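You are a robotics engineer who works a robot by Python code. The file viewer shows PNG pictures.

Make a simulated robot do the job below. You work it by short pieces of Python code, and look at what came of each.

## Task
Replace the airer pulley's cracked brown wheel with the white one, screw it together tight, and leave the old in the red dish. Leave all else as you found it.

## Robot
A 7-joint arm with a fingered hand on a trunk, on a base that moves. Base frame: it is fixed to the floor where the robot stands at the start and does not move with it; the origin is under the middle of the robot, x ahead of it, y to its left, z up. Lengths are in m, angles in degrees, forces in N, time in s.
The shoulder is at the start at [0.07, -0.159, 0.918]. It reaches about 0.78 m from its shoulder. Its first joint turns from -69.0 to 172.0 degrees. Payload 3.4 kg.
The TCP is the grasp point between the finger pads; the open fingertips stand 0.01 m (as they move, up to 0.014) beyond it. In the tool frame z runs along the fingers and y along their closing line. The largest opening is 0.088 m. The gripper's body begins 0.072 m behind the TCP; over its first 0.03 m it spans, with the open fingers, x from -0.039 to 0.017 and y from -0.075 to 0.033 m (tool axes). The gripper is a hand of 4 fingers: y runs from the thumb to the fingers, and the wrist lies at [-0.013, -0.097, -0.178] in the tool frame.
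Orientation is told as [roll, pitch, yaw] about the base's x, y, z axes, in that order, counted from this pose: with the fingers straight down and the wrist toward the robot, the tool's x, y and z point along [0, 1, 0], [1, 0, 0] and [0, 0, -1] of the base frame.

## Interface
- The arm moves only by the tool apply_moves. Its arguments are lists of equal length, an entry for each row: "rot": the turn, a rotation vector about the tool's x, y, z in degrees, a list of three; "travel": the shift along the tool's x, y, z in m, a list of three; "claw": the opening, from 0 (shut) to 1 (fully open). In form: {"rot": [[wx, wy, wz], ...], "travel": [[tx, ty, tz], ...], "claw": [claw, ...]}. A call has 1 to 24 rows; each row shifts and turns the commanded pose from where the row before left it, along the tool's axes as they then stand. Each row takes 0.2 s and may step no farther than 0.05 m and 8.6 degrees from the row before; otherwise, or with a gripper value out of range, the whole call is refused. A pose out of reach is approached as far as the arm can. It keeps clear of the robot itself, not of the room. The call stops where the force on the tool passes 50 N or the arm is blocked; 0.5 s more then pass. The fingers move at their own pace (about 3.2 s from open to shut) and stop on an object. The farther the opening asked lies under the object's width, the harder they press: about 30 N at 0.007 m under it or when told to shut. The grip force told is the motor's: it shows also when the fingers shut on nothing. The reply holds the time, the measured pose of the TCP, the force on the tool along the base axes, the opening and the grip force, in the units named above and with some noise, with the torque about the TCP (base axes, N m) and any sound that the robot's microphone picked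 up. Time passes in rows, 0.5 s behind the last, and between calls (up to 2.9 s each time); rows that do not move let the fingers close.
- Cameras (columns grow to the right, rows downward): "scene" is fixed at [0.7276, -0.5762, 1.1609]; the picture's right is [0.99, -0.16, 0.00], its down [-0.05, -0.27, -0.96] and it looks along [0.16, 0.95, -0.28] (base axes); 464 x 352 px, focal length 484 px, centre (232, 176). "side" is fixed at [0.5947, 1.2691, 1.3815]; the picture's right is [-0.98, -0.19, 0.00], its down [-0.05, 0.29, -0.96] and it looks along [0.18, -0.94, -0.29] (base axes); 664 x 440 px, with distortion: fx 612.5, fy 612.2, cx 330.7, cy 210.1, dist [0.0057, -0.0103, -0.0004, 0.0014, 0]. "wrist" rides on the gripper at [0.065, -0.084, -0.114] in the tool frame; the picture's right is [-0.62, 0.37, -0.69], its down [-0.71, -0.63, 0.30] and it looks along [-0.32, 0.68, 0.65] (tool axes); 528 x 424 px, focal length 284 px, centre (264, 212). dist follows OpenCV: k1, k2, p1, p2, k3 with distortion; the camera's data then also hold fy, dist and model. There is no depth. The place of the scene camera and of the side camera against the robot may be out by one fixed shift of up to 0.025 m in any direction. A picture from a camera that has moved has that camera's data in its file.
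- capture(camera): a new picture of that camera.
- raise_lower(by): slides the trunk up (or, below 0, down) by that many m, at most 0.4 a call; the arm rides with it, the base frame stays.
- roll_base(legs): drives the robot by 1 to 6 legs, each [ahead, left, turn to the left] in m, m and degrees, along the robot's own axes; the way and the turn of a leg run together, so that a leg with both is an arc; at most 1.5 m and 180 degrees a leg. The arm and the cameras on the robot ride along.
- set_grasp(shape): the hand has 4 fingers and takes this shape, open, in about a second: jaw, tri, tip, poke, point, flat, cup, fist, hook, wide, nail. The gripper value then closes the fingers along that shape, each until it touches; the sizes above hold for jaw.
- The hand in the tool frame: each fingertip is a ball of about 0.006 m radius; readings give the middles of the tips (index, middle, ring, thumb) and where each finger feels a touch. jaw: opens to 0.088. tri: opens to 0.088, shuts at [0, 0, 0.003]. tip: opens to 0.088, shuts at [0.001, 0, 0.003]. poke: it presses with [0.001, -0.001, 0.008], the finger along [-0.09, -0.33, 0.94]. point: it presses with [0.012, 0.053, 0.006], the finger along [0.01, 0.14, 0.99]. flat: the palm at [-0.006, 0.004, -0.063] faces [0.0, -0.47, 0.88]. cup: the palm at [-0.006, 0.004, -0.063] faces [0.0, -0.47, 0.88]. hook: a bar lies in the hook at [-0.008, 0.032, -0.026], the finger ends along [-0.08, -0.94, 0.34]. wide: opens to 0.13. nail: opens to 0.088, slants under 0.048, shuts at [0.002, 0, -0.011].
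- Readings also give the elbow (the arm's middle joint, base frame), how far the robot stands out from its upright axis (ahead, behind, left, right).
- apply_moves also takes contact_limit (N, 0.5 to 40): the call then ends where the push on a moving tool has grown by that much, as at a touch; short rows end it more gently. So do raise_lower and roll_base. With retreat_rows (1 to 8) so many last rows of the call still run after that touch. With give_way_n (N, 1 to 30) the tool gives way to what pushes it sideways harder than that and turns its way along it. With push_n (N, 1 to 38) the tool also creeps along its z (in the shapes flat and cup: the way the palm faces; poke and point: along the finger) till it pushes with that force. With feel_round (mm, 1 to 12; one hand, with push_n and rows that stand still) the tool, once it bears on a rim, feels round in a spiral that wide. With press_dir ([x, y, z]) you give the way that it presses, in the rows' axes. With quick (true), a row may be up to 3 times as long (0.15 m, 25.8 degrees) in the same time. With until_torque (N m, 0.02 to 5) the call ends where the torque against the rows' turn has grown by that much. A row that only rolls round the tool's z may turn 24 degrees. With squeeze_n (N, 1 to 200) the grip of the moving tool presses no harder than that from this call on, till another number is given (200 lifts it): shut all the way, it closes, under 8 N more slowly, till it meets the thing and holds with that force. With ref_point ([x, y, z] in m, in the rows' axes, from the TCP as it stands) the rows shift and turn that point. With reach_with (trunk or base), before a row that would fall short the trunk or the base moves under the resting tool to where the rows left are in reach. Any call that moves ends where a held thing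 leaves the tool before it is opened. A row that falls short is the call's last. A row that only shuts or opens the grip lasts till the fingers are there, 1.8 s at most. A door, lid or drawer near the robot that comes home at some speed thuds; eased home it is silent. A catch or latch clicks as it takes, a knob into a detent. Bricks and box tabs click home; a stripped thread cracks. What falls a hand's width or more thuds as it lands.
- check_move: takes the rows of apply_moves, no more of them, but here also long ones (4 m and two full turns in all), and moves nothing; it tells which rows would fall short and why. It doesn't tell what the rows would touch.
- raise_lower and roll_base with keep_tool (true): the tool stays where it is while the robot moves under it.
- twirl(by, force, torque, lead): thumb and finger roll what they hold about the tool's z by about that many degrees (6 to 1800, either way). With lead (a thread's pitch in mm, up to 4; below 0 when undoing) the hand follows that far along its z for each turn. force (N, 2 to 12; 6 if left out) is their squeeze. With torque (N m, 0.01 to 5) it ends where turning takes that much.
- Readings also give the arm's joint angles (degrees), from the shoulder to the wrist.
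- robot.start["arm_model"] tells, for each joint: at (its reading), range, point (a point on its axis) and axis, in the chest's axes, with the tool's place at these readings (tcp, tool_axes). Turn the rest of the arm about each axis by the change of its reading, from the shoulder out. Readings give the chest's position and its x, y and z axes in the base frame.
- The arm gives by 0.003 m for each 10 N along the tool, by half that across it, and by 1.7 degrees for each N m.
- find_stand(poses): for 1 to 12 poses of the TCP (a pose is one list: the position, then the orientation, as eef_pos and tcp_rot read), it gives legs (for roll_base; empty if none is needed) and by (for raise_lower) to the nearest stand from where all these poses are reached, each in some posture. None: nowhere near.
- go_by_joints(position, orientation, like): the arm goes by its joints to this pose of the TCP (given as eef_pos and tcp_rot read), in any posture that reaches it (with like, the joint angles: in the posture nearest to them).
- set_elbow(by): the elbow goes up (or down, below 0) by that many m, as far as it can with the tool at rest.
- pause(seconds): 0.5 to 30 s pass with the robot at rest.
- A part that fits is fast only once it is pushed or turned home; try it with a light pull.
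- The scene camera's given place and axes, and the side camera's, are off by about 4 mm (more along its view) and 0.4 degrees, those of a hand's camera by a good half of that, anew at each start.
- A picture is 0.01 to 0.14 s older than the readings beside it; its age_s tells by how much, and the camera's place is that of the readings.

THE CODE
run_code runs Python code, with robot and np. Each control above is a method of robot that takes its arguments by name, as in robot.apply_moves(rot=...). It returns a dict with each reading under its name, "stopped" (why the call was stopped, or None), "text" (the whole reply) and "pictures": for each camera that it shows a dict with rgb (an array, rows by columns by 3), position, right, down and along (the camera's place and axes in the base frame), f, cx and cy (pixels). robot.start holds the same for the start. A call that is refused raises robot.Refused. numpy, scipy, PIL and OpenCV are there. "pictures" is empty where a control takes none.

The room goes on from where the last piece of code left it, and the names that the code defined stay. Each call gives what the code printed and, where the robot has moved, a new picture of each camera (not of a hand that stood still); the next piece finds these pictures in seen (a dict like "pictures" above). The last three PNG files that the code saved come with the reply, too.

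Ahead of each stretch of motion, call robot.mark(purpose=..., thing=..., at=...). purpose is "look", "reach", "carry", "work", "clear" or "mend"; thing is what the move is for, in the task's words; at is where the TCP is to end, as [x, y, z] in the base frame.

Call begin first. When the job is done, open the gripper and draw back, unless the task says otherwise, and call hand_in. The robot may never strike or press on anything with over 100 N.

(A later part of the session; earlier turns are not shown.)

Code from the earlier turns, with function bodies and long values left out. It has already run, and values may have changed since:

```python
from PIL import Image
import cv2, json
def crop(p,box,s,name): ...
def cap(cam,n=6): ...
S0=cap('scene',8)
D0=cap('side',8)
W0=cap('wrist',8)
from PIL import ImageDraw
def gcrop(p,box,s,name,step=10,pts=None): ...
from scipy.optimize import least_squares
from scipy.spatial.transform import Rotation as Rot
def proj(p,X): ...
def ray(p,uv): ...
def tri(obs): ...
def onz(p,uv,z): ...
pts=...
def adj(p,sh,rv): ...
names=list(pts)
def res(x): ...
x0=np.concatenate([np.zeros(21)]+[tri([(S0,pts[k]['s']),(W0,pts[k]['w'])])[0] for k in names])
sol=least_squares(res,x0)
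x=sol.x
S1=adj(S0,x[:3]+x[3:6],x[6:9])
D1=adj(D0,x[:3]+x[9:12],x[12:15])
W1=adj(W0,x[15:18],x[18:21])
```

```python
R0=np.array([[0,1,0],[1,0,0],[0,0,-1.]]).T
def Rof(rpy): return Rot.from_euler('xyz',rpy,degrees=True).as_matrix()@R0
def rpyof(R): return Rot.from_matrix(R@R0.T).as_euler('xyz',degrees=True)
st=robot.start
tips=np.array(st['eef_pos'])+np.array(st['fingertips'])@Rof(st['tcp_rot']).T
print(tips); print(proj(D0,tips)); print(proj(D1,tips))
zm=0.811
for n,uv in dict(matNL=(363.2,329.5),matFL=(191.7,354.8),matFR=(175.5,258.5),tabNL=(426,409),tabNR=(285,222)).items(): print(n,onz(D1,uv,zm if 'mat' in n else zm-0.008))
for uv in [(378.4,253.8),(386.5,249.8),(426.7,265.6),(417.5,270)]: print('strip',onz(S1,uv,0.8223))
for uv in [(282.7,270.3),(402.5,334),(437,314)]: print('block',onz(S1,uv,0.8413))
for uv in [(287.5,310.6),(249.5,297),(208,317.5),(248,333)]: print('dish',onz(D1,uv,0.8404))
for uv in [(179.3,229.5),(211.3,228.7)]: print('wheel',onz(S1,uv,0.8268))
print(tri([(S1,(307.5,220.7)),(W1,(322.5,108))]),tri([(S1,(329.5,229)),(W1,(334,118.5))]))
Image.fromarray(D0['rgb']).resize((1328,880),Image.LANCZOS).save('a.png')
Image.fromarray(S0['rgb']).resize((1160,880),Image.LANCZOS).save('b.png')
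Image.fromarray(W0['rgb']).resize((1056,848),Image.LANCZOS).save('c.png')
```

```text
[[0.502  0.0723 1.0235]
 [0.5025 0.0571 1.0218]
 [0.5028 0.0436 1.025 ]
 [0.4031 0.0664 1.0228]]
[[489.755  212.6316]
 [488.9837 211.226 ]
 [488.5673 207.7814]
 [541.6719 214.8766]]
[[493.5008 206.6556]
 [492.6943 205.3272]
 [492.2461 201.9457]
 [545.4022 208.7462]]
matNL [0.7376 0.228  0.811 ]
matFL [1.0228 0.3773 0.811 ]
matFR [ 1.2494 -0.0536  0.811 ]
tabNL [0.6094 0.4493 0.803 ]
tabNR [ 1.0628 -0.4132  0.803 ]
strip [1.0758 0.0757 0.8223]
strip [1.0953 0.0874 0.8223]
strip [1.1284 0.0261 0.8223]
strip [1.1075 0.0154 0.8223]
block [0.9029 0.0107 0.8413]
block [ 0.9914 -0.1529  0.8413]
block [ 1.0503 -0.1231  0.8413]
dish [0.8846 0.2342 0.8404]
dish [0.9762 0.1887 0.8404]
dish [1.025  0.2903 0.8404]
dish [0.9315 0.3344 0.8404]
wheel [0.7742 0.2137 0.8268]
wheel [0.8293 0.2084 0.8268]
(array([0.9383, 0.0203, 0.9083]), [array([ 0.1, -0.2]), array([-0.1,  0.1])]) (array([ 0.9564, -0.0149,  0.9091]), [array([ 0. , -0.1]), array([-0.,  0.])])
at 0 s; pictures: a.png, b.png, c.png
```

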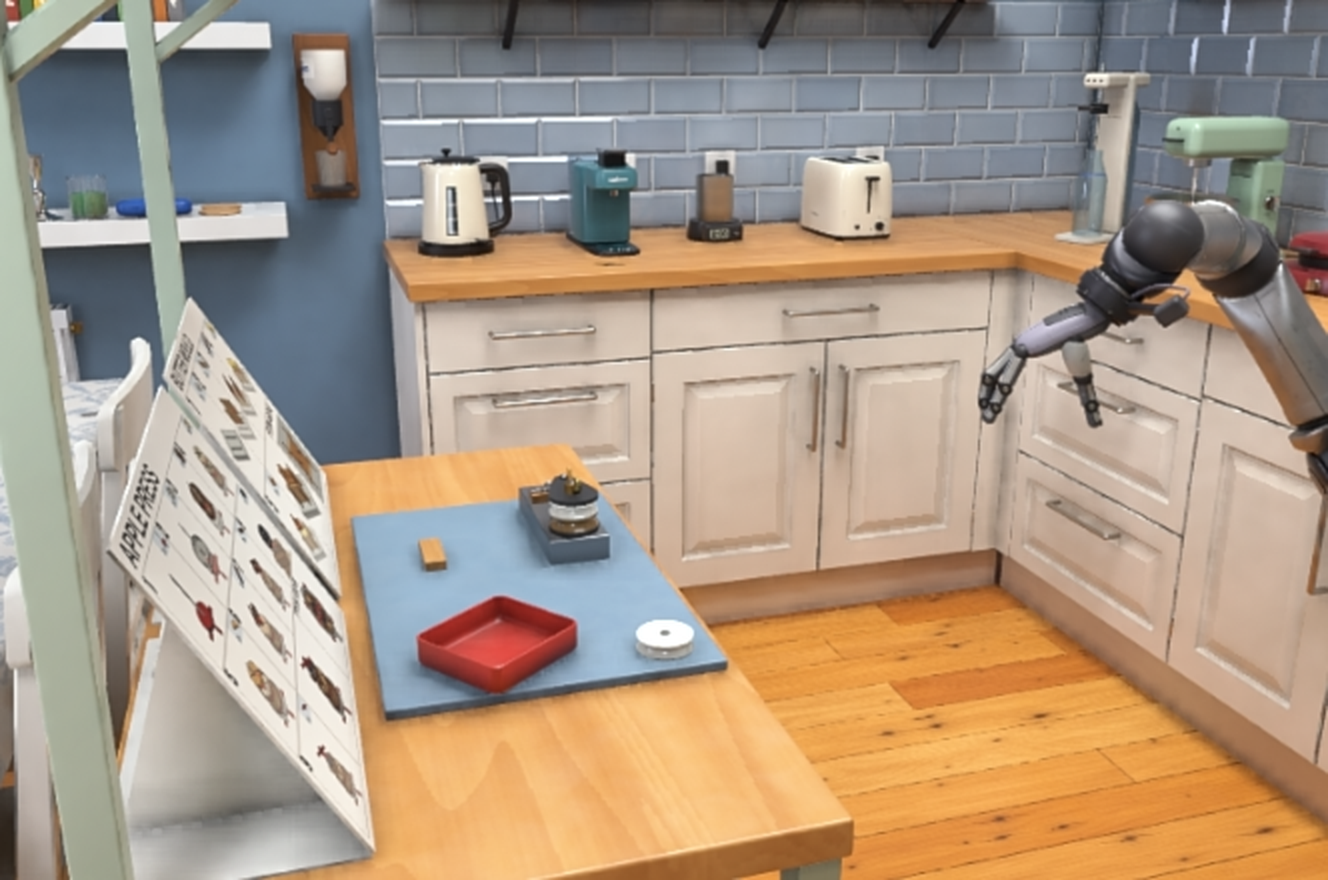

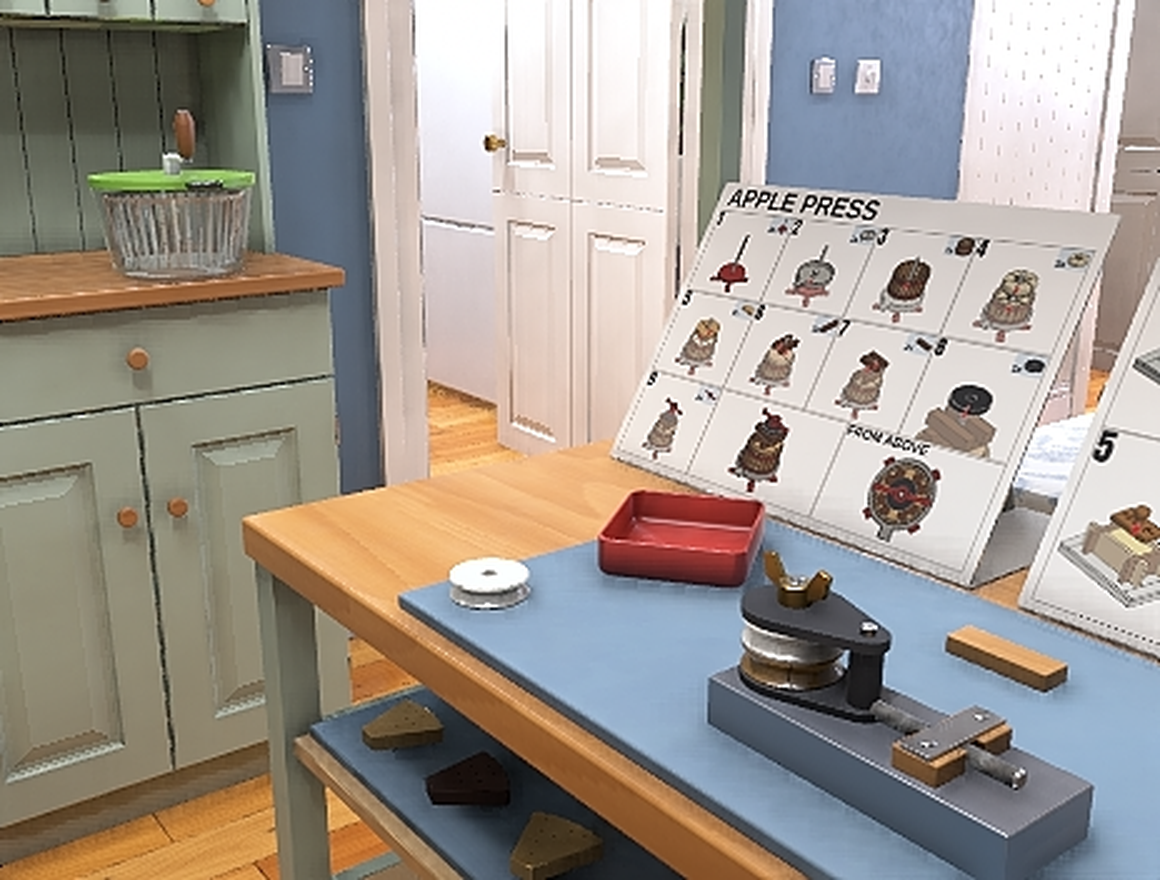

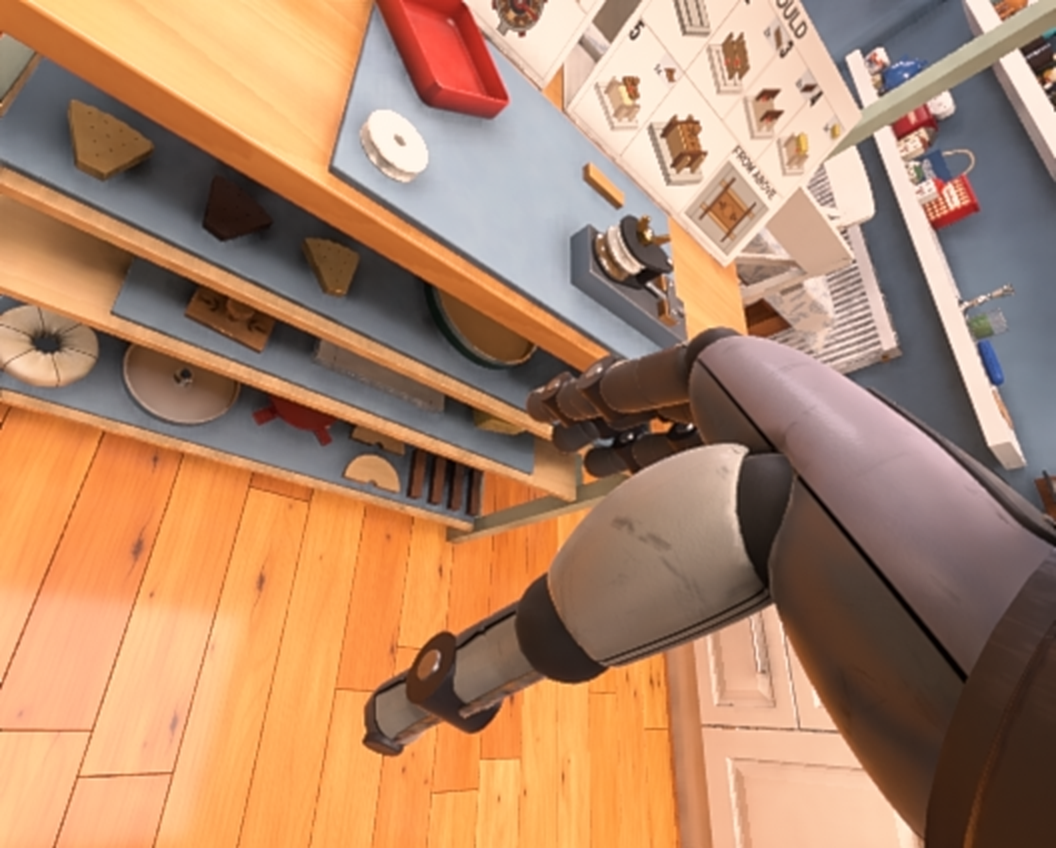

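```python
AM=robot.start['arm_model']; q0=np.array(AM['at']); AX=np.array(AM['axis']); AX/=np.linalg.norm(AX,axis=1)[:,None]; PT=np.array(AM['point']); RG=np.array(AM['range'])
def rodr(a,t):
    K=np.array([[0,-a[2],a[1]],[a[2],0,-a[0]],[-a[1],a[0],0]]); return np.eye(3)+np.sin(t)*K+(1-np.cos(t))*K@K
def fk(q):
    R=np.eye(3);t=np.zeros(3);ax=[];pt=[]
    for i in range(7):
        ax.append(R@AX[i]);pt.append(R@PT[i]+t)
        Ri=rodr(AX[i],np.radians(q[i]-q0[i])); t=t+R@(PT[i]-Ri@PT[i]); R=R@Ri
    p=R@np.array(AM['tcp'])+t; Rt=R@np.array(AM['tool_axes']).T
    ax=np.array(ax);pt=np.array(pt)
    J=np.vstack([np.cross(ax,p-pt).T,ax.T])
    return p,Rt,J,pt
def ik(p,R,q,it=40,null=0.15):
    q=np.array(q,float)
    for k in range(it):
        pp,RR,J,pt=fk(q); e=np.r_[p-pp,0.2*Rot.from_matrix(R@RR.T).as_rotvec()]; J=J.copy();J[3:]*=0.2
        Ji=J.T@np.linalg.inv(J@J.T+1e-4*np.eye(6))
        m=(q-RG.mean(1))/((RG[:,1]-RG[:,0])/2)
        dq=Ji@e+(np.eye(7)-Ji@J)@(-m**5)*(null if k<it-5 else 0)
        dq*=min(1,0.3/max(np.abs(dq).max(),1e-9))
        q=np.clip(q+np.degrees(dq),RG[:,0],RG[:,1])
    pp,RR,J,pt=fk(q)
    return q,np.linalg.norm(p-pp),np.degrees(Rot.from_matrix(R@RR.T).magnitude()),pt[3]
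TH=27.7; U=np.array([np.cos(np.radians(TH)),np.sin(np.radians(TH)),0]); V=np.array([-U[1],U[0],0]); Z=np.array([0,0,1.])
def uv(p): return np.array([p@U,p@V,p[2]])
def xy(u,v,z): return u*U+v*V+z*Z
for (ub,vb,zc) in [(0.36,-0.30,0.92),(0.36,-0.30,1.05),(0.36,-0.30,1.18),(0.40,-0.30,1.18),(0.40,-0.22,1.18),(0.40,-0.38,1.18)]:
    print('stand',ub,vb,zc)
    c=np.array([ub,vb,zc]); q=q0.copy(); p0=fk(q0)[0]; pn=np.array([0.839,-0.438,0.895])-c
    for s in np.linspace(0,1,10): q,e,a,el=ik(p0+(pn-p0)*s,Rof([0,0,0]),q,12)
    qq=q.copy()
    for sg in (1,-1):
        q=qq.copy()
        for y in range(0,181,10):
            q,e,a,el=ik(pn,Rof([0,0,sg*y]),q,15)
            if y%60==0 or e>0.002: print('  ',sg*y,q.round(),round(e,4),round(a,1),el.round(2))
            if e>0.002: break
    for n,p in dict(new=(0.809,-0.184,0.82),dish=(0.967,-0.212,0.825),strip=(1.0,-0.45,0.825)).items():
        q=qq.copy()
        for s in np.linspace(0,1,8): q,e,a,el=ik(pn+(np.array(p)-c-pn)*s,Rof([0,0,0]),q,12)
        print('  ',n,q.round(),round(e,4),round(a,1))
```

```text
stand 0.36 -0.3 0.92
   0 [ 129.   58.   75.  117.   85.   78. -121.] 0.0 0.0 [ 0.21 -0.38  0.1 ]
   50 [ 104.   63.  102.  105.  106.   74. -172.] 0.007 12.3 [ 0.22 -0.39  0.04]
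   0 [ 129.   58.   75.  117.   85.   78. -121.] 0.0 0.0 [ 0.21 -0.38  0.1 ]
   -60 [141.  32.  56. 105.  97.  97. -63.] 0.0 0.0 [ 0.24 -0.29  0.19]
   -120 [140.  11.  37.  76. 132. 109. -28.] 0.0 0.0 [ 0.27 -0.19  0.2 ]
   -150 [134.  10.  35.  63. 146. 115.  -5.] 0.0086 2.4 [ 0.29 -0.19  0.18]
   new [123.  10.  74. 105.  82.  75. -83.] 0.0 0.0
   dish [ 112.    6.   72.   68.   83.   67. -113.] 0.0 0.0
   strip [ 113.   39.   69.   78.   85.   59. -137.] 0.0 0.0
stand 0.36 -0.3 1.05
   0 [ 120.   60.   61.  125.   65.   64. -108.] 0.0 0.0 [ 0.22 -0.39  0.07]
   50 [ 104.   68.   78.  113.   99.   52. -172.] 0.0082 14.4 [ 0.2  -0.41  0.03]
   0 [ 120.   60.   61.  125.   65.   64. -108.] 0.0 0.0 [ 0.22 -0.39  0.07]
   -60 [128.  33.  51. 113.  85.  88. -49.] 0.0 0.0 [ 0.28 -0.29  0.14]
   -120 [126.  15.  40.  85. 123.  97. -16.] 0.0 0.0 [ 0.31 -0.21  0.14]
   -180 [112.  25.  54.  67. 139. 107.  32.] 0.0 0.0 [ 0.32 -0.26  0.08]
   new [107.   6.  65. 106.  62.  71. -71.] 0.0 0.0
   dish [ 100.    4.   65.   70.   71.   57. -102.] 0.0 0.0
   strip [ 105.   36.   57.   80.   76.   43. -125.] 0.0 0.0
stand 0.36 -0.3 1.18
   0 [108.  53.  47. 121.  41.  52. -89.] 0.0 0.0 [ 0.25 -0.37  0.04]
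   60 [ 128.   30.   10.  105.   37.  -18. -115.] 0.0 0.0 [ 0.28 -0.29  0.13]
   120 [ 110.   30.   30.   77.  -12.  -63. -121.] 0.0 0.0 [ 0.31 -0.29  0.06]
   180 [  97.   22.   52.   63.  -47.  -95. -152.] 0.0 0.0 [ 0.34 -0.24  0.02]
   0 [108.  53.  47. 121.  41.  52. -89.] 0.0 0.0 [ 0.25 -0.37  0.04]
   -60 [108.  30.  48. 109.  69.  82. -38.] 0.0 0.0 [ 0.32 -0.28  0.06]
   -120 [107.  15.  42.  81. 112.  89.  -9.] 0.0 0.0 [ 0.34 -0.21  0.06]
   -180 [ 95.  24.  58.  62. 129.  97.  30.] 0.0 0.0 [ 0.34 -0.25  0.01]
   new [ 87.   3.  59.  96.  43.  69. -66.] 0.0 0.0
   dish [ 84.  -1.  59.  57.  60.  48. -97.] 0.0 0.0
   strip [  95.   26.   42.   68.   68.   25. -109.] 0.0 0.0
stand 0.4 -0.3 1.18
   0 [109.  58.  45. 130.  36.  57. -86.] 0.0 0.0 [ 0.23 -0.38  0.04]
   60 [ 132.   37.    9.  115.   34.  -11. -117.] 0.0 0.0 [ 0.26 -0.32  0.13]
   120 [ 115.   36.   29.   90.  -16.  -57. -118.] 0.0 0.0 [ 0.29 -0.31  0.08]
   180 [ 101.   29.   51.   78.  -48.  -90. -145.] 0.0 0.0 [ 0.32 -0.27  0.03]
   0 [109.  58.  45. 130.  36.  57. -86.] 0.0 0.0 [ 0.23 -0.38  0.04]
   -60 [110.  31.  46. 118.  68.  84. -31.] 0.0 0.0 [ 0.31 -0.29  0.07]
   -120 [111.  18.  40.  93. 112.  86.  -2.] 0.0 0.0 [ 0.33 -0.23  0.08]
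   -180 [ 99.  30.  55.  78. 129.  91.  36.] 0.0 0.0 [ 0.32 -0.28  0.02]
   new [ 87.   2.  58. 103.  41.  74. -60.] 0.0 0.0
   dish [ 87.   3.  58.  72.  53.  53. -86.] 0.0 0.0
   strip [ 97.  32.  43.  82.  52.  30. -96.] 0.0 0.0
stand 0.4 -0.22 1.18
   0 [ 110.   77.   46.  128.   39.   50. -107.] 0.0 0.0 [ 0.16 -0.43  0.01]
   40 [ 125.   76.   29.  117.   88.   26. -172.] 0.007 12.2 [ 0.15 -0.43  0.03]
   0 [ 110.   77.   46.  128.   39.   50. -107.] 0.0 0.0 [ 0.16 -0.43  0.01]
   -60 [108.  51.  47. 122.  56.  85. -43.] 0.0 0.0 [ 0.26 -0.36  0.04]
   -120 [114.  29.  35.  97. 105.  84.  -8.] 0.0 0.0 [ 0.31 -0.28  0.08]
   -180 [103.  37.  46.  78. 128.  92.  26.] 0.0 0.0 [ 0.3  -0.31  0.04]
   new [ 87.  19.  56. 115.  33.  74. -62.] 0.0 0.0
   dish [ 90.  16.  56.  84.  48.  49. -85.] 0.0 0.0
   strip [  99.   40.   38.   80.   58.   22. -107.] 0.0 0.0
stand 0.4 -0.38 1.18
   0 [109.  37.  47. 127.  40.  62. -71.] 0.0 0.0 [ 0.3  -0.31  0.06]
   60 [ 125.   31.   22.  117.   31.   -0. -106.] 0.0 0.0 [ 0.29 -0.29  0.12]
   120 [ 113.   27.   34.   91.  -13.  -51. -111.] 0.0 0.0 [ 0.32 -0.27  0.08]
   180 [  98.   18.   54.   74.  -44.  -88. -139.] 0.0 0.0 [ 0.34 -0.22  0.02]
   0 [109.  37.  47. 127.  40.  62. -71.] 0.0 0.0 [ 0.3  -0.31  0.06]
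   -60 [111.  13.  48. 110.  79.  82. -25.] 0.0 0.0 [ 0.34 -0.2   0.08]
   -120 [106.   7.  48.  84. 116.  91.   3.] 0.0 0.0 [ 0.34 -0.17  0.06]
   -180 [ 93.  21.  64.  74. 128.  92.  45.] 0.0 0.0 [ 0.34 -0.23  0.  ]
   new [ 82. -12.  62.  86.  46.  75. -65.] 0.0 0.0
   dish [ 81. -12.  63.  52.  57.  55. -93.] 0.0 0.0
   strip [ 96.  21.  45.  80.  53.  36. -89.] 0.0 0.0
at 0 s; pictures: none, as the robot has not moved
```

```python
B=xy(0.38,-0.33,0); th=np.radians(27.9)
d=B[:2]-np.array([-0.0008,-0.0006]); a=-(th/2+np.radians(-0.2))
v=np.array([[np.cos(a),-np.sin(a)],[np.sin(a),np.cos(a)]])@d/(np.sin(th/2)/(th/2)); print(B,v)
robot.mark(purpose='reach',thing='airer pulley',at=list(xy(0.833,-0.264,1.025)))
r=robot.raise_lower(by=0.26,keep_tool=True); print(r['text'])
if not r['stopped']:
    r=robot.roll_base(legs=[[float(v[0]),float(v[1]),27.9]]); print(r['text'])
L=r
```

```text
[ 0.4898 -0.1155  0.    ] [ 0.4537 -0.2305]
t: 4.2
eef_pos: [0.4525, 0.0662, 1.0245]
tcp_rot: [0.1, 0.0, 0.1]
wrist_force: [0.5, -0.7, -0.1]
torque: [-0.03, 0.01, 0.02]
finger_gap: 0.0876
gripper_force: 0.1
shape: jaw
fingertips: [[0.0058, 0.0492, 0.0015], [-0.0094, 0.0497, 0.0032], [-0.0229, 0.05, 0.0], [0.0001, -0.0497, 0.002]]
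joint angles: [132.3, 11.2, 55.9, 114.6, 80.3, 57.9, -75.3]
elbow: [0.2891, -0.1899, 1.352]
trunk travel left (down, up): [-0.8, 0.04]
robot x, y, heading: [-0.0008, -0.0006, -0.2]
stands out: [0.516, 0.225, 0.222, 0.259]
chest position: [0.0005, 0.0004, 1.1752]
chest axes: [[1.0, 0.0, -0.0005], [0.0, 1.0, 0.0005], [0.0005, -0.0005, 1.0]]
t: 7.5
eef_pos: [0.8433, 0.146, 1.0241]
tcp_rot: [0.1, 0.2, 26.7]
wrist_force: [-0.3, 0.2, -0.3]
torque: [-0.03, 0.0, -0.04]
finger_gap: 0.0876
gripper_force: 0.1
shape: jaw
fingertips: [[0.0058, 0.0492, 0.0015], [-0.0094, 0.0497, 0.0032], [-0.0229, 0.05, 0.0], [0.0001, -0.0497, 0.002]]
joint angles: [132.3, 11.1, 56.0, 114.5, 80.4, 57.9, -75.4]
elbow: [0.8127, -0.1563, 1.3507]
trunk travel left (down, up): [-0.797, 0.043]
robot x, y, heading: [0.4696, -0.1138, 26.8]
stands out: [0.517, 0.258, 0.261, 0.259]
chest position: [0.4706, -0.1161, 1.1742]
chest axes: [[0.893, 0.45, -0.001], [-0.45, 0.893, 0.0008], [0.0012, -0.0003, 1.0]]
at 8 s; pictures: scene, wrist, side
```

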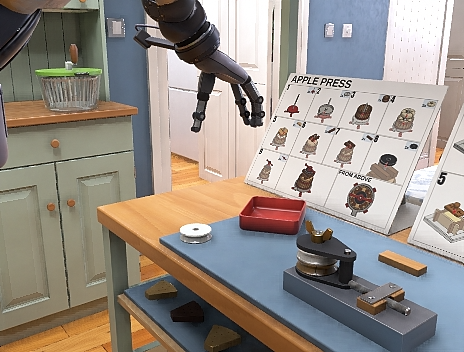

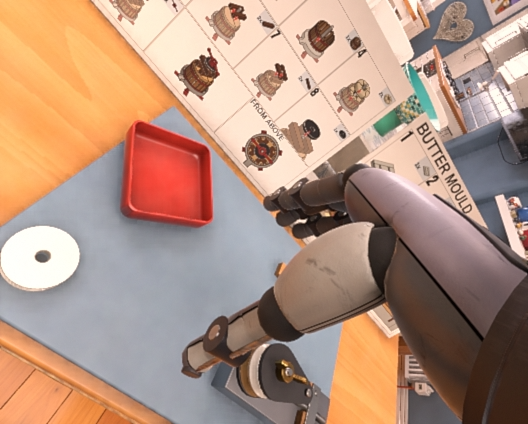

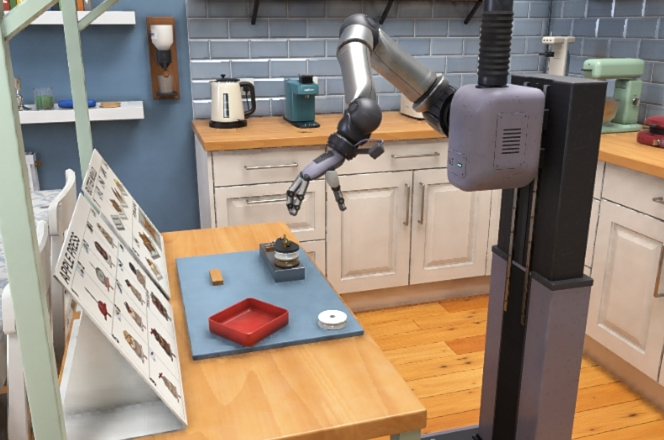

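```python
def cap(cam,n=6):
    ps=[robot.capture(camera=cam)['pictures'][cam] for i in range(n)]
    p=dict(ps[-1]); p['rgb']=np.clip(np.mean([q['rgb'].astype(float) for q in ps],0),0,255).round().astype(np.uint8)
    for a in ('position','right','down','along'): p[a]=np.mean([q[a] for q in ps],0)
    p['sd']=np.std([q['position'] for q in ps],0)
    return p
Wa=cap('wrist',8); Sa=cap('scene',3); Da=cap('side',3); La=L
print(Wa['position'],Wa['sd'])
gcrop(Wa,(205,330,335,424),9,'a.png',pts=proj(Wa,x[21:].reshape(-1,3)))
gcrop(Wa,(0,100,230,310),5,'b.png',pts=proj(Wa,x[21:].reshape(-1,3)))
def tipsof(r): return np.array(r['eef_pos'])+np.array(r['fingertips'])@Rof(r['tcp_rot']).T
gcrop(Sa,(175,70,285,145),10,'c.png',pts=proj(S1,tipsof(L)))
```

```text
[0.7392 0.1654 1.1367] [0. 0. 0.]
at 8 s; pictures: a.png, b.png, c.png
```

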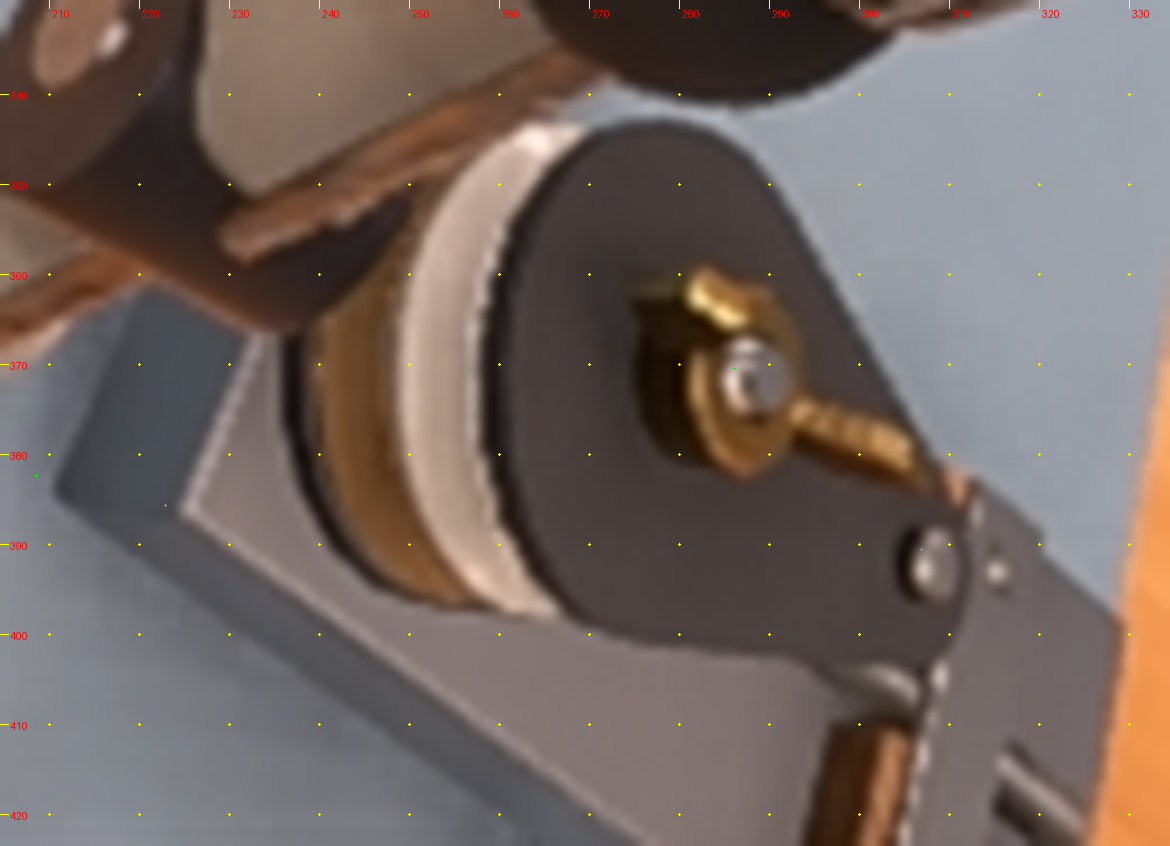

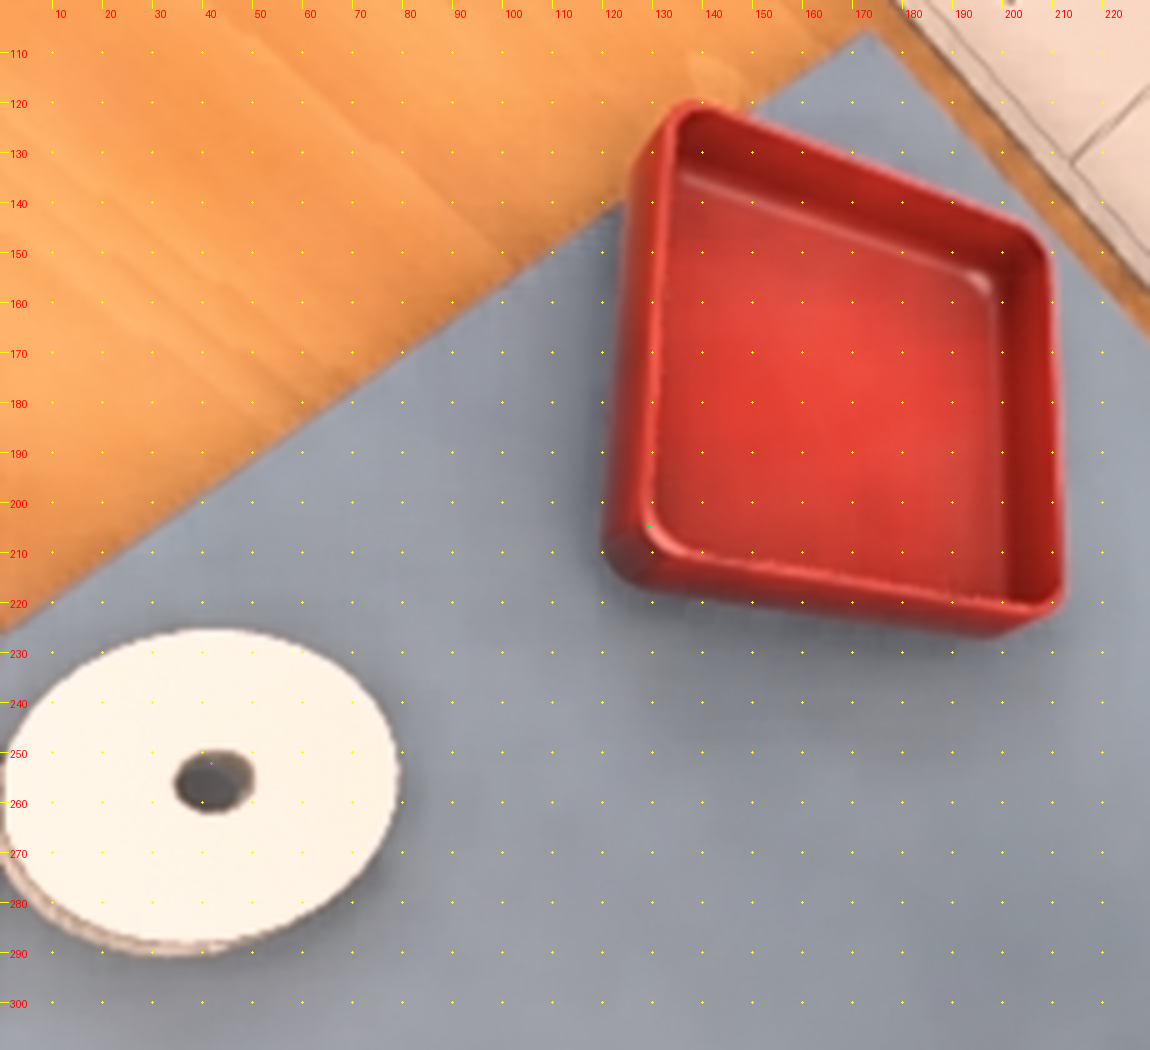

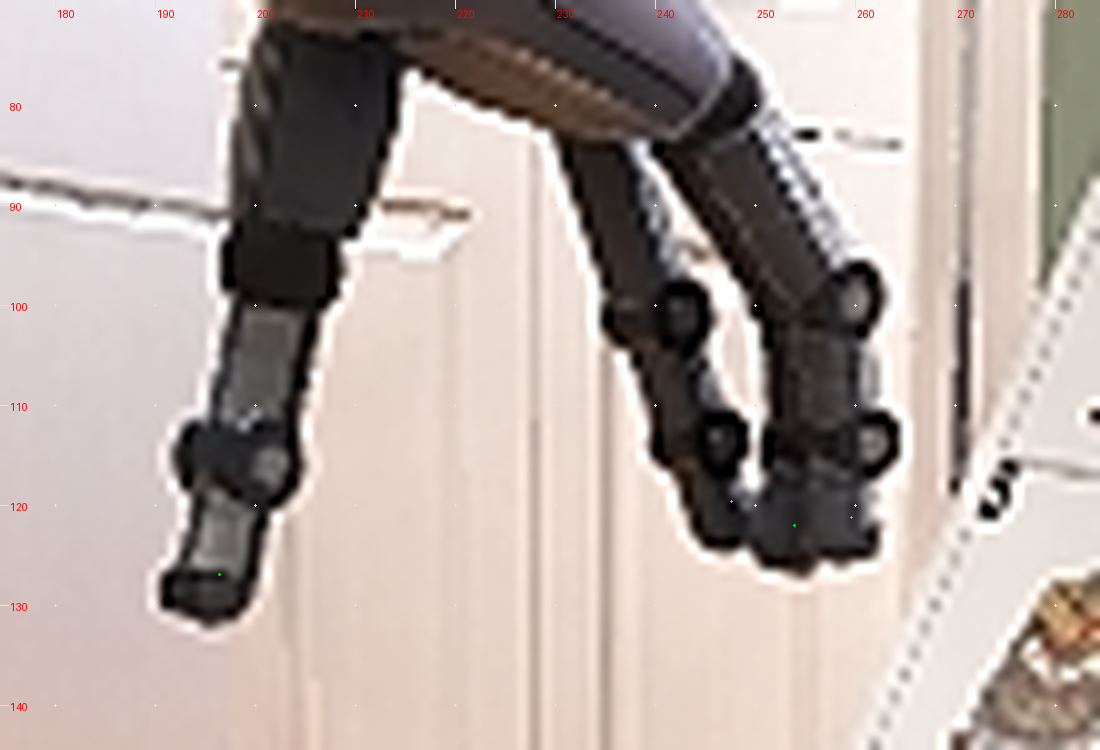

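```python
CAMS={'s':S0,'d':D0,'w':W0,'wa':Wa}
pts['newhole']['wa']=(42.5,255.8); pts['blockcorner']['wa']=(224.8,386.6); pts['blockcornerb']['wa']=(210.3,384.5)
pts['stud']['wa']=(288.8,371.3); pts['pin']['wa']=(308.6,392.2); pts.pop('dish1',None)
pts['matFL']=dict(d=(191.7,354.8),wa=(173,105.2))
known=[('s',tipsof(La)[3],(195.3,127.3),0.8),('s',tipsof(La)[0],(246.6,120.2),0.8),('s',tipsof(La)[1],(253.3,122.6),0.8),('d',tipsof(robot.start)[3],(546.8,209.8),1.0)]
def wadj(p,m,e=np.zeros(6)):
    Rc=np.array([p['right'],p['down'],p['along']]).T
    return adj(p,Rc@m[:3]+e[:3],Rc@m[3:]+e[3:])
def bundle(verbose=True):
    global S1,D1,WM,PX,CA
    names=list(pts); ws=[c for c in CAMS if c[0]=='w']; n0=21+6*len(ws)
    def cams(x):
        C={'s':adj(S0,x[:3]+x[3:6],x[6:9]),'d':adj(D0,x[:3]+x[9:12],x[12:15])}
        for i,w in enumerate(ws): C[w]=wadj(CAMS[w],x[15:21],x[21+6*i:27+6*i])
        return C
    def res(x):
        C=cams(x)
        r=[x[:3]/0.012,x[3:6]/0.003,x[6:9]/0.005,x[9:12]/0.003,x[12:15]/0.005,x[15:18]/0.0018,x[18:21]/0.003]
        for i,w in enumerate(ws): r+= [x[21+6*i:24+6*i]/(0.002 if w=='w' else 0.0003),x[24+6*i:27+6*i]/(0.003 if w=='w' else 0.001)]
        for i,k in enumerate(names):
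            X=x[n0+3*i:n0+3+3*i]
            for c,o in pts[k].items(): r.append((proj(C[c],X)[0]-o[:2])/(o[2] if len(o)>2 else 0.45))
        for c,X,o,s in known: r.append((proj(C[c],X)[0]-o)/s)
        for k,(z,s) in ZK.items(): r.append([(x[n0+3*names.index(k)+2]-z)/s])
        return np.concatenate(r)
    x0=np.concatenate([np.zeros(n0)]+[tri([(CAMS[c],o[:2]) for c,o in pts[k].items()])[0] for k in names])
    sol=least_squares(res,x0); x=sol.x; sd=np.sqrt(np.diag(np.linalg.inv(sol.jac.T@sol.jac)))
    CA=cams(x); S1=CA['s'];D1=CA['d'];WM=x[15:21]; PX={k:x[n0+3*i:n0+3+3*i] for i,k in enumerate(names)}
    if verbose:
        print('cost',sol.cost,'shift',x[:3],'WM',WM,sd[15:21])
        for i,k in enumerate(names): print(k,PX[k],'uv',uv(PX[k]),'sd',sd[n0+3*i:n0+3+3*i],{c:tuple(np.round(proj(CA[c],PX[k])[0]-o[:2],1).tolist()) for c,o in pts[k].items()})
bundle()
def pose(r): return np.array(r['eef_pos'],float),Rof(r['tcp_rot'])
def rows_from(p,R,poses):
    rot=[];tr=[]
    for p1,R1 in poses:
        tr.append((R.T@(p1-p)).tolist()); rot.append(np.degrees(Rot.from_matrix(R.T@R1).as_rotvec()).tolist()); p,R=p1,R1
    return rot,tr
def plan(p,R,way,R1=None,step=0.03,dstep=7.5,rad=0.025,nmin=2,turn=(0,1)):
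    # smooth path through way points, corners rounded, eased at both ends
    Pw=[np.array(p)]+[np.array(w,float) for w in way]; path=[Pw[0]]
    for i in range(1,len(Pw)-1):
        a,b,c=Pw[i-1:i+2]; la=np.linalg.norm(a-b); lc=np.linalg.norm(c-b)
        A=b+(a-b)/la*min(rad,la/2); C=b+(c-b)/lc*min(rad,lc/2)
        path+=[(1-t)**2*A+2*t*(1-t)*b+t*t*C for t in np.linspace(0,1,12)]
    path.append(Pw[-1]); path=np.array(path); s=np.r_[0,np.cumsum(np.linalg.norm(np.diff(path,axis=0),axis=1)+1e-12)]
    if R1 is None: R1=R
    rv=Rot.from_matrix(R.T@R1).as_rotvec(); ang=np.degrees(np.linalg.norm(rv))
    n=int(max(nmin,np.ceil(1.33*s[-1]/step),np.ceil(1.33*ang/dstep/(turn[1]-turn[0]))))
    t=np.linspace(0,1,201); v=np.minimum(1,np.minimum(t,1-t)/0.25); c=np.r_[0,np.cumsum((v[1:]+v[:-1])/2)]; c/=c[-1]
    out=[]
    for f in np.interp(np.arange(1,n+1)/n,t,c):
        g=np.clip((f-turn[0])/(turn[1]-turn[0]),0,1)
        out.append((np.array([np.interp(f*s[-1],s,path[:,j]) for j in range(3)]),R@Rot.from_rotvec(rv*g).as_matrix()))
    return out
def show(r):
    skip=('elbow','trunk travel','robot x','stands out','chest ','shape')
    print(' | '.join(l for l in r['text'].split('\n') if not l.startswith(skip)),'| uv',uv(np.array(r['eef_pos'])))
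CL=1.0
def run(rot,tr,claw,**kw):
    global L,CL
    if np.isscalar(claw): claw=[claw]*len(rot)
    for i in range(0,len(rot),24):
        L=robot.apply_moves(rot=[list(map(float,a)) for a in rot[i:i+24]],travel=[list(map(float,a)) for a in tr[i:i+24]],claw=[float(c) for c in claw[i:i+24]],**kw); CL=claw[i:i+24][-1]; show(L)
        if L['stopped']: break
    return L
def go(way,rpy=None,claw=None,step=0.03,dstep=7.5,rad=0.025,nmin=2,turn=(0,1),check=False,start=None,**kw):
    p,R=pose(L) if start is None else start
    rot,tr=rows_from(p,R,plan(p,R,way,None if rpy is None else Rof(rpy),step,dstep,rad,nmin,turn))
    c=CL if claw is None else claw
    if check: print(len(rot),robot.check_move(rot=rot[:24],travel=tr[:24],claw=[c]*len(rot[:24]))['text']); return
    return run(rot,tr,c,**kw)
def mark(purpose,thing,at): robot.mark(purpose=purpose,thing=thing,at=[float(a) for a in at])
N=PX['stud']
go([N+[0,0,0.07],N+[0,0,0.035]],[0,0,TH],check=True)
```

```text
Traceback (most recent call last):
  File "code9", line 33, in <module>
    bundle()
    ~~~~~~^^
  File "code9", line 28, in bundle
    sol=least_squares(res,x0); x=sol.x; sd=np.sqrt(np.diag(np.linalg.inv(sol.jac.T@sol.jac)))
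  File "code9", line 25, in res
    for k,(z,s) in ZK.items(): r.append([(x[n0+3*names.index(k)+2]-z)/s])
                   ^^
NameError: name 'ZK' is not defined
at 8 s; pictures: none, as the robot has not moved
```

```python
ZK={}
bundle()
def pose(r): return np.array(r['eef_pos'],float),Rof(r['tcp_rot'])
def rows_from(p,R,poses):
    rot=[];tr=[]
    for p1,R1 in poses:
        tr.append((R.T@(p1-p)).tolist()); rot.append(np.degrees(Rot.from_matrix(R.T@R1).as_rotvec()).tolist()); p,R=p1,R1
    return rot,tr
def plan(p,R,way,R1=None,step=0.03,dstep=7.5,rad=0.025,nmin=2,turn=(0,1)):
    Pw=[np.array(p)]+[np.array(w,float) for w in way]; path=[Pw[0]]
    for i in range(1,len(Pw)-1):
        a,b,c=Pw[i-1:i+2]; la=np.linalg.norm(a-b); lc=np.linalg.norm(c-b)
        A=b+(a-b)/la*min(rad,la/2); C=b+(c-b)/lc*min(rad,lc/2)
        path+=[(1-t)**2*A+2*t*(1-t)*b+t*t*C for t in np.linspace(0,1,12)]
    path.append(Pw[-1]); path=np.array(path); s=np.r_[0,np.cumsum(np.linalg.norm(np.diff(path,axis=0),axis=1)+1e-12)]
    if R1 is None: R1=R
    rv=Rot.from_matrix(R.T@R1).as_rotvec(); ang=np.degrees(np.linalg.norm(rv))
    n=int(max(nmin,np.ceil(1.34*s[-1]/step),np.ceil(1.34*ang/dstep/(turn[1]-turn[0]))))
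    t=np.linspace(0,1,201); v=np.minimum(1,np.minimum(t,1-t)/0.25); c=np.r_[0,np.cumsum((v[1:]+v[:-1])/2)]; c/=c[-1]
    out=[]
    for f in np.interp(np.arange(1,n+1)/n,t,c):
        g=np.clip((f-turn[0])/(turn[1]-turn[0]),0,1)
        out.append((np.array([np.interp(f*s[-1],s,path[:,j]) for j in range(3)]),R@Rot.from_rotvec(rv*g).as_matrix()))
    return out
def show(r):
    skip=('elbow','trunk travel','robot x','stands out','chest ','shape')
    print(' | '.join(l for l in r['text'].split('\n') if not l.startswith(skip)),'| uv',uv(np.array(r['eef_pos'])))
CL=1.0
def run(rot,tr,claw,**kw):
    global L,CL
    if np.isscalar(claw): claw=[claw]*len(rot)
    for i in range(0,len(rot),24):
        L=robot.apply_moves(rot=[list(map(float,a)) for a in rot[i:i+24]],travel=[list(map(float,a)) for a in tr[i:i+24]],claw=[float(c) for c in claw[i:i+24]],**kw); CL=claw[i:i+24][-1]; show(L)
        if L['stopped']: break
    return L
def go(way,rpy=None,claw=None,step=0.03,dstep=7.5,rad=0.025,nmin=2,turn=(0,1),check=False,start=None,**kw):
    p,R=pose(L) if start is None else start
    rot,tr=rows_from(p,R,plan(p,R,way,None if rpy is None else Rof(rpy),step,dstep,rad,nmin,turn))
    c=CL if claw is None else claw
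    if check: print(len(rot),robot.check_move(rot=rot[:24],travel=tr[:24],claw=[c]*len(rot[:24]))['text']); return
    return run(rot,tr,c,**kw)
def mark(purpose,thing,at): robot.mark(purpose=purpose,thing=thing,at=[float(a) for a in at])
N=PX['stud']
go([N+[0,0,0.07],N+[0,0,0.035]],[0,0,TH],check=True)
print(tri([(S1,(307.5,220.7)),(CA['w'],(322.5,108)),(CA['wa'],(282,361.3))]),tri([(S1,(329.5,229)),(CA['w'],(334,118.5)),(CA['wa'],(304.5,379.3))]))
```

```text
cost 8.67822618383513 shift [ 0.0067  0.0026 -0.0114] WM [ 0.0001 -0.0003  0.0008 -0.0013  0.0011  0.0034] [0.0012 0.0015 0.0012 0.0026 0.0025 0.0022]
newhole [0.8018 0.2104 0.8277] uv [ 0.8077 -0.1864  0.8277] sd [0.001  0.0018 0.0011] {'s': (-0.1, 0.2), 'd': (0.1, -0.3), 'w': (-0.1, 0.2), 'wa': (0.0, -0.2)}
matcorner [0.7385 0.2232 0.81  ] uv [ 0.7576 -0.1457  0.81  ] sd [0.0011 0.0019 0.0011] {'s': (-0.2, -0.1), 'd': (0.0, 0.3), 'w': (0.3, -0.1)}
blockcorner [0.9047 0.0094 0.8415] uv [ 0.8054 -0.4122  0.8415] sd [0.001  0.002  0.0012] {'s': (0.3, -0.3), 'd': (-0.1, 0.3), 'w': (-0.2, 0.0), 'wa': (-0.1, 0.2)}
blockcornerb [0.9049 0.0095 0.8134] uv [ 0.8056 -0.4123  0.8134] sd [0.0011 0.002  0.0013] {'s': (-0.1, 0.0), 'd': (-0.0, -0.1), 'w': (-0.1, 0.2), 'wa': (0.1, -0.1)}
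stud [ 0.9484 -0.0002  0.899 ] uv [ 0.8396 -0.441   0.899 ] sd [0.001  0.002  0.0012] {'s': (0.2, 0.0), 'd': (-0.2, 0.0), 'w': (0.4, -0.5), 'wa': (-0.4, 0.2)}
pin [ 0.9722 -0.0438  0.8908] uv [ 0.8404 -0.4907  0.8908] sd [0.0011 0.0021 0.0013] {'s': (-0.3, 0.3), 'd': (-0.2, -0.4), 'w': (-0.0, 0.1), 'wa': (0.2, -0.1)}
strip [1.0773 0.0738 0.8227] uv [ 0.9882 -0.4355  0.8227] sd [0.0014 0.0023 0.0015] {'s': (0.1, -0.1), 'd': (0.0, -0.2), 'w': (-0.4, 0.1)}
matFL [1.0224 0.3747 0.8103] uv [ 1.0794 -0.1435  0.8103] sd [0.0014 0.0023 0.0014] {'d': (0.2, 0.2), 'wa': (0.3, -0.1)}
10 every row is in reach
fingertips at the last pose, as now bent (base frame): [[0.989, 0.028, 0.933], [0.996, 0.016, 0.932], [1.003, 0.004, 0.935], [0.904, -0.022, 0.934]]
(array([0.9392, 0.0184, 0.9081]), [array([-0.3,  0.1]), array([-0.4,  0. ]), array([1.1, 0.1])]) (array([ 0.9579, -0.0165,  0.9087]), [array([-0.1,  0.3]), array([-0.5, -0.3]), array([1.1, 0.8])])
at 8 s; pictures: scene, wrist, side
```

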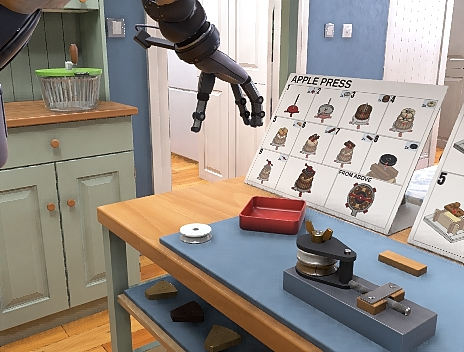

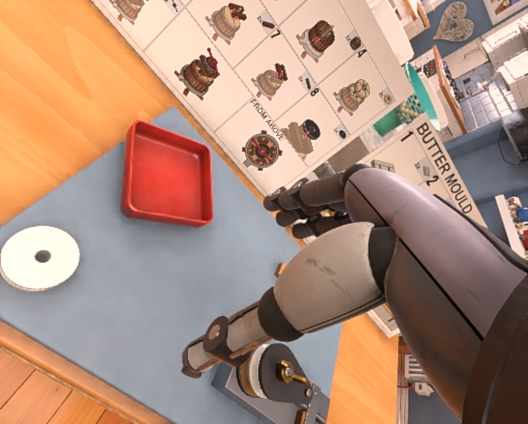

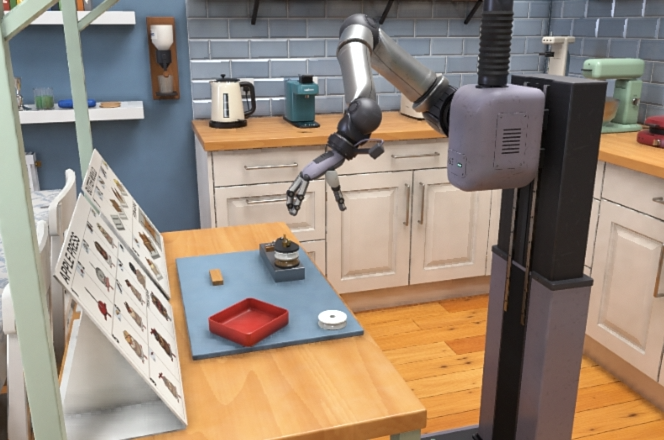

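```python
mark('reach','wing nut',N+[0,0,0.035])
L=robot.set_grasp(shape='tri'); show(L)
go([N+[0,0,0.075],N+[0,0,0.035]],[0,0,TH],claw=0.55,step=0.04)
Wb=cap('wrist',8); Sb=cap('scene',3); Db=cap('side',3); Lb=L
gcrop(Wb,(150,170,320,340),6,'a.png',pts=proj(wadj(Wb,WM),np.array(list(PX.values())+list(tipsof(L)))))
gcrop(Sb,(270,150,380,260),9,'b.png',pts=proj(S1,tipsof(L)))
```

```text
t: 8.4 | eef_pos: [0.8428, 0.146, 1.0243] | tcp_rot: [0.1, 0.2, 26.7] | wrist_force: [-0.8, -0.2, -0.6] | torque: [-0.01, 0.03, 0.02] | finger_gap: 0.0866 | gripper_force: 0.1 | fingertips: [[0.0071, 0.0491, 0.0017], [-0.0072, 0.0497, 0.0031], [-0.0205, -0.0069, -0.0415], [0.0001, -0.0497, 0.002]] | joint angles: [132.4, 11.1, 56.0, 114.6, 80.4, 57.9, -75.4] | uv [ 0.8141 -0.2625  1.0243]
t: 11.5 | eef_pos: [0.949, 0.002, 0.9358] | tcp_rot: [0.0, -0.4, 27.7] | wrist_force: [0.1, -0.4, -0.1] | torque: [-0.01, -0.02, 0.0] | finger_gap: 0.0483 | gripper_force: 0.0 | fingertips: [[0.0067, 0.0298, 0.0023], [-0.0071, 0.03, 0.0033], [-0.0215, -0.0063, -0.0458], [-0.0005, -0.0309, 0.0019]] | joint angles: [128.0, 38.3, 33.2, 123.5, 50.6, 45.1, -79.3] | joints allow a turn about the tool's z of: [340.0, -220.0] | uv [ 0.8412 -0.4394  0.9358]
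at 12 s; pictures: scene, wrist, side, a.png, b.png
```

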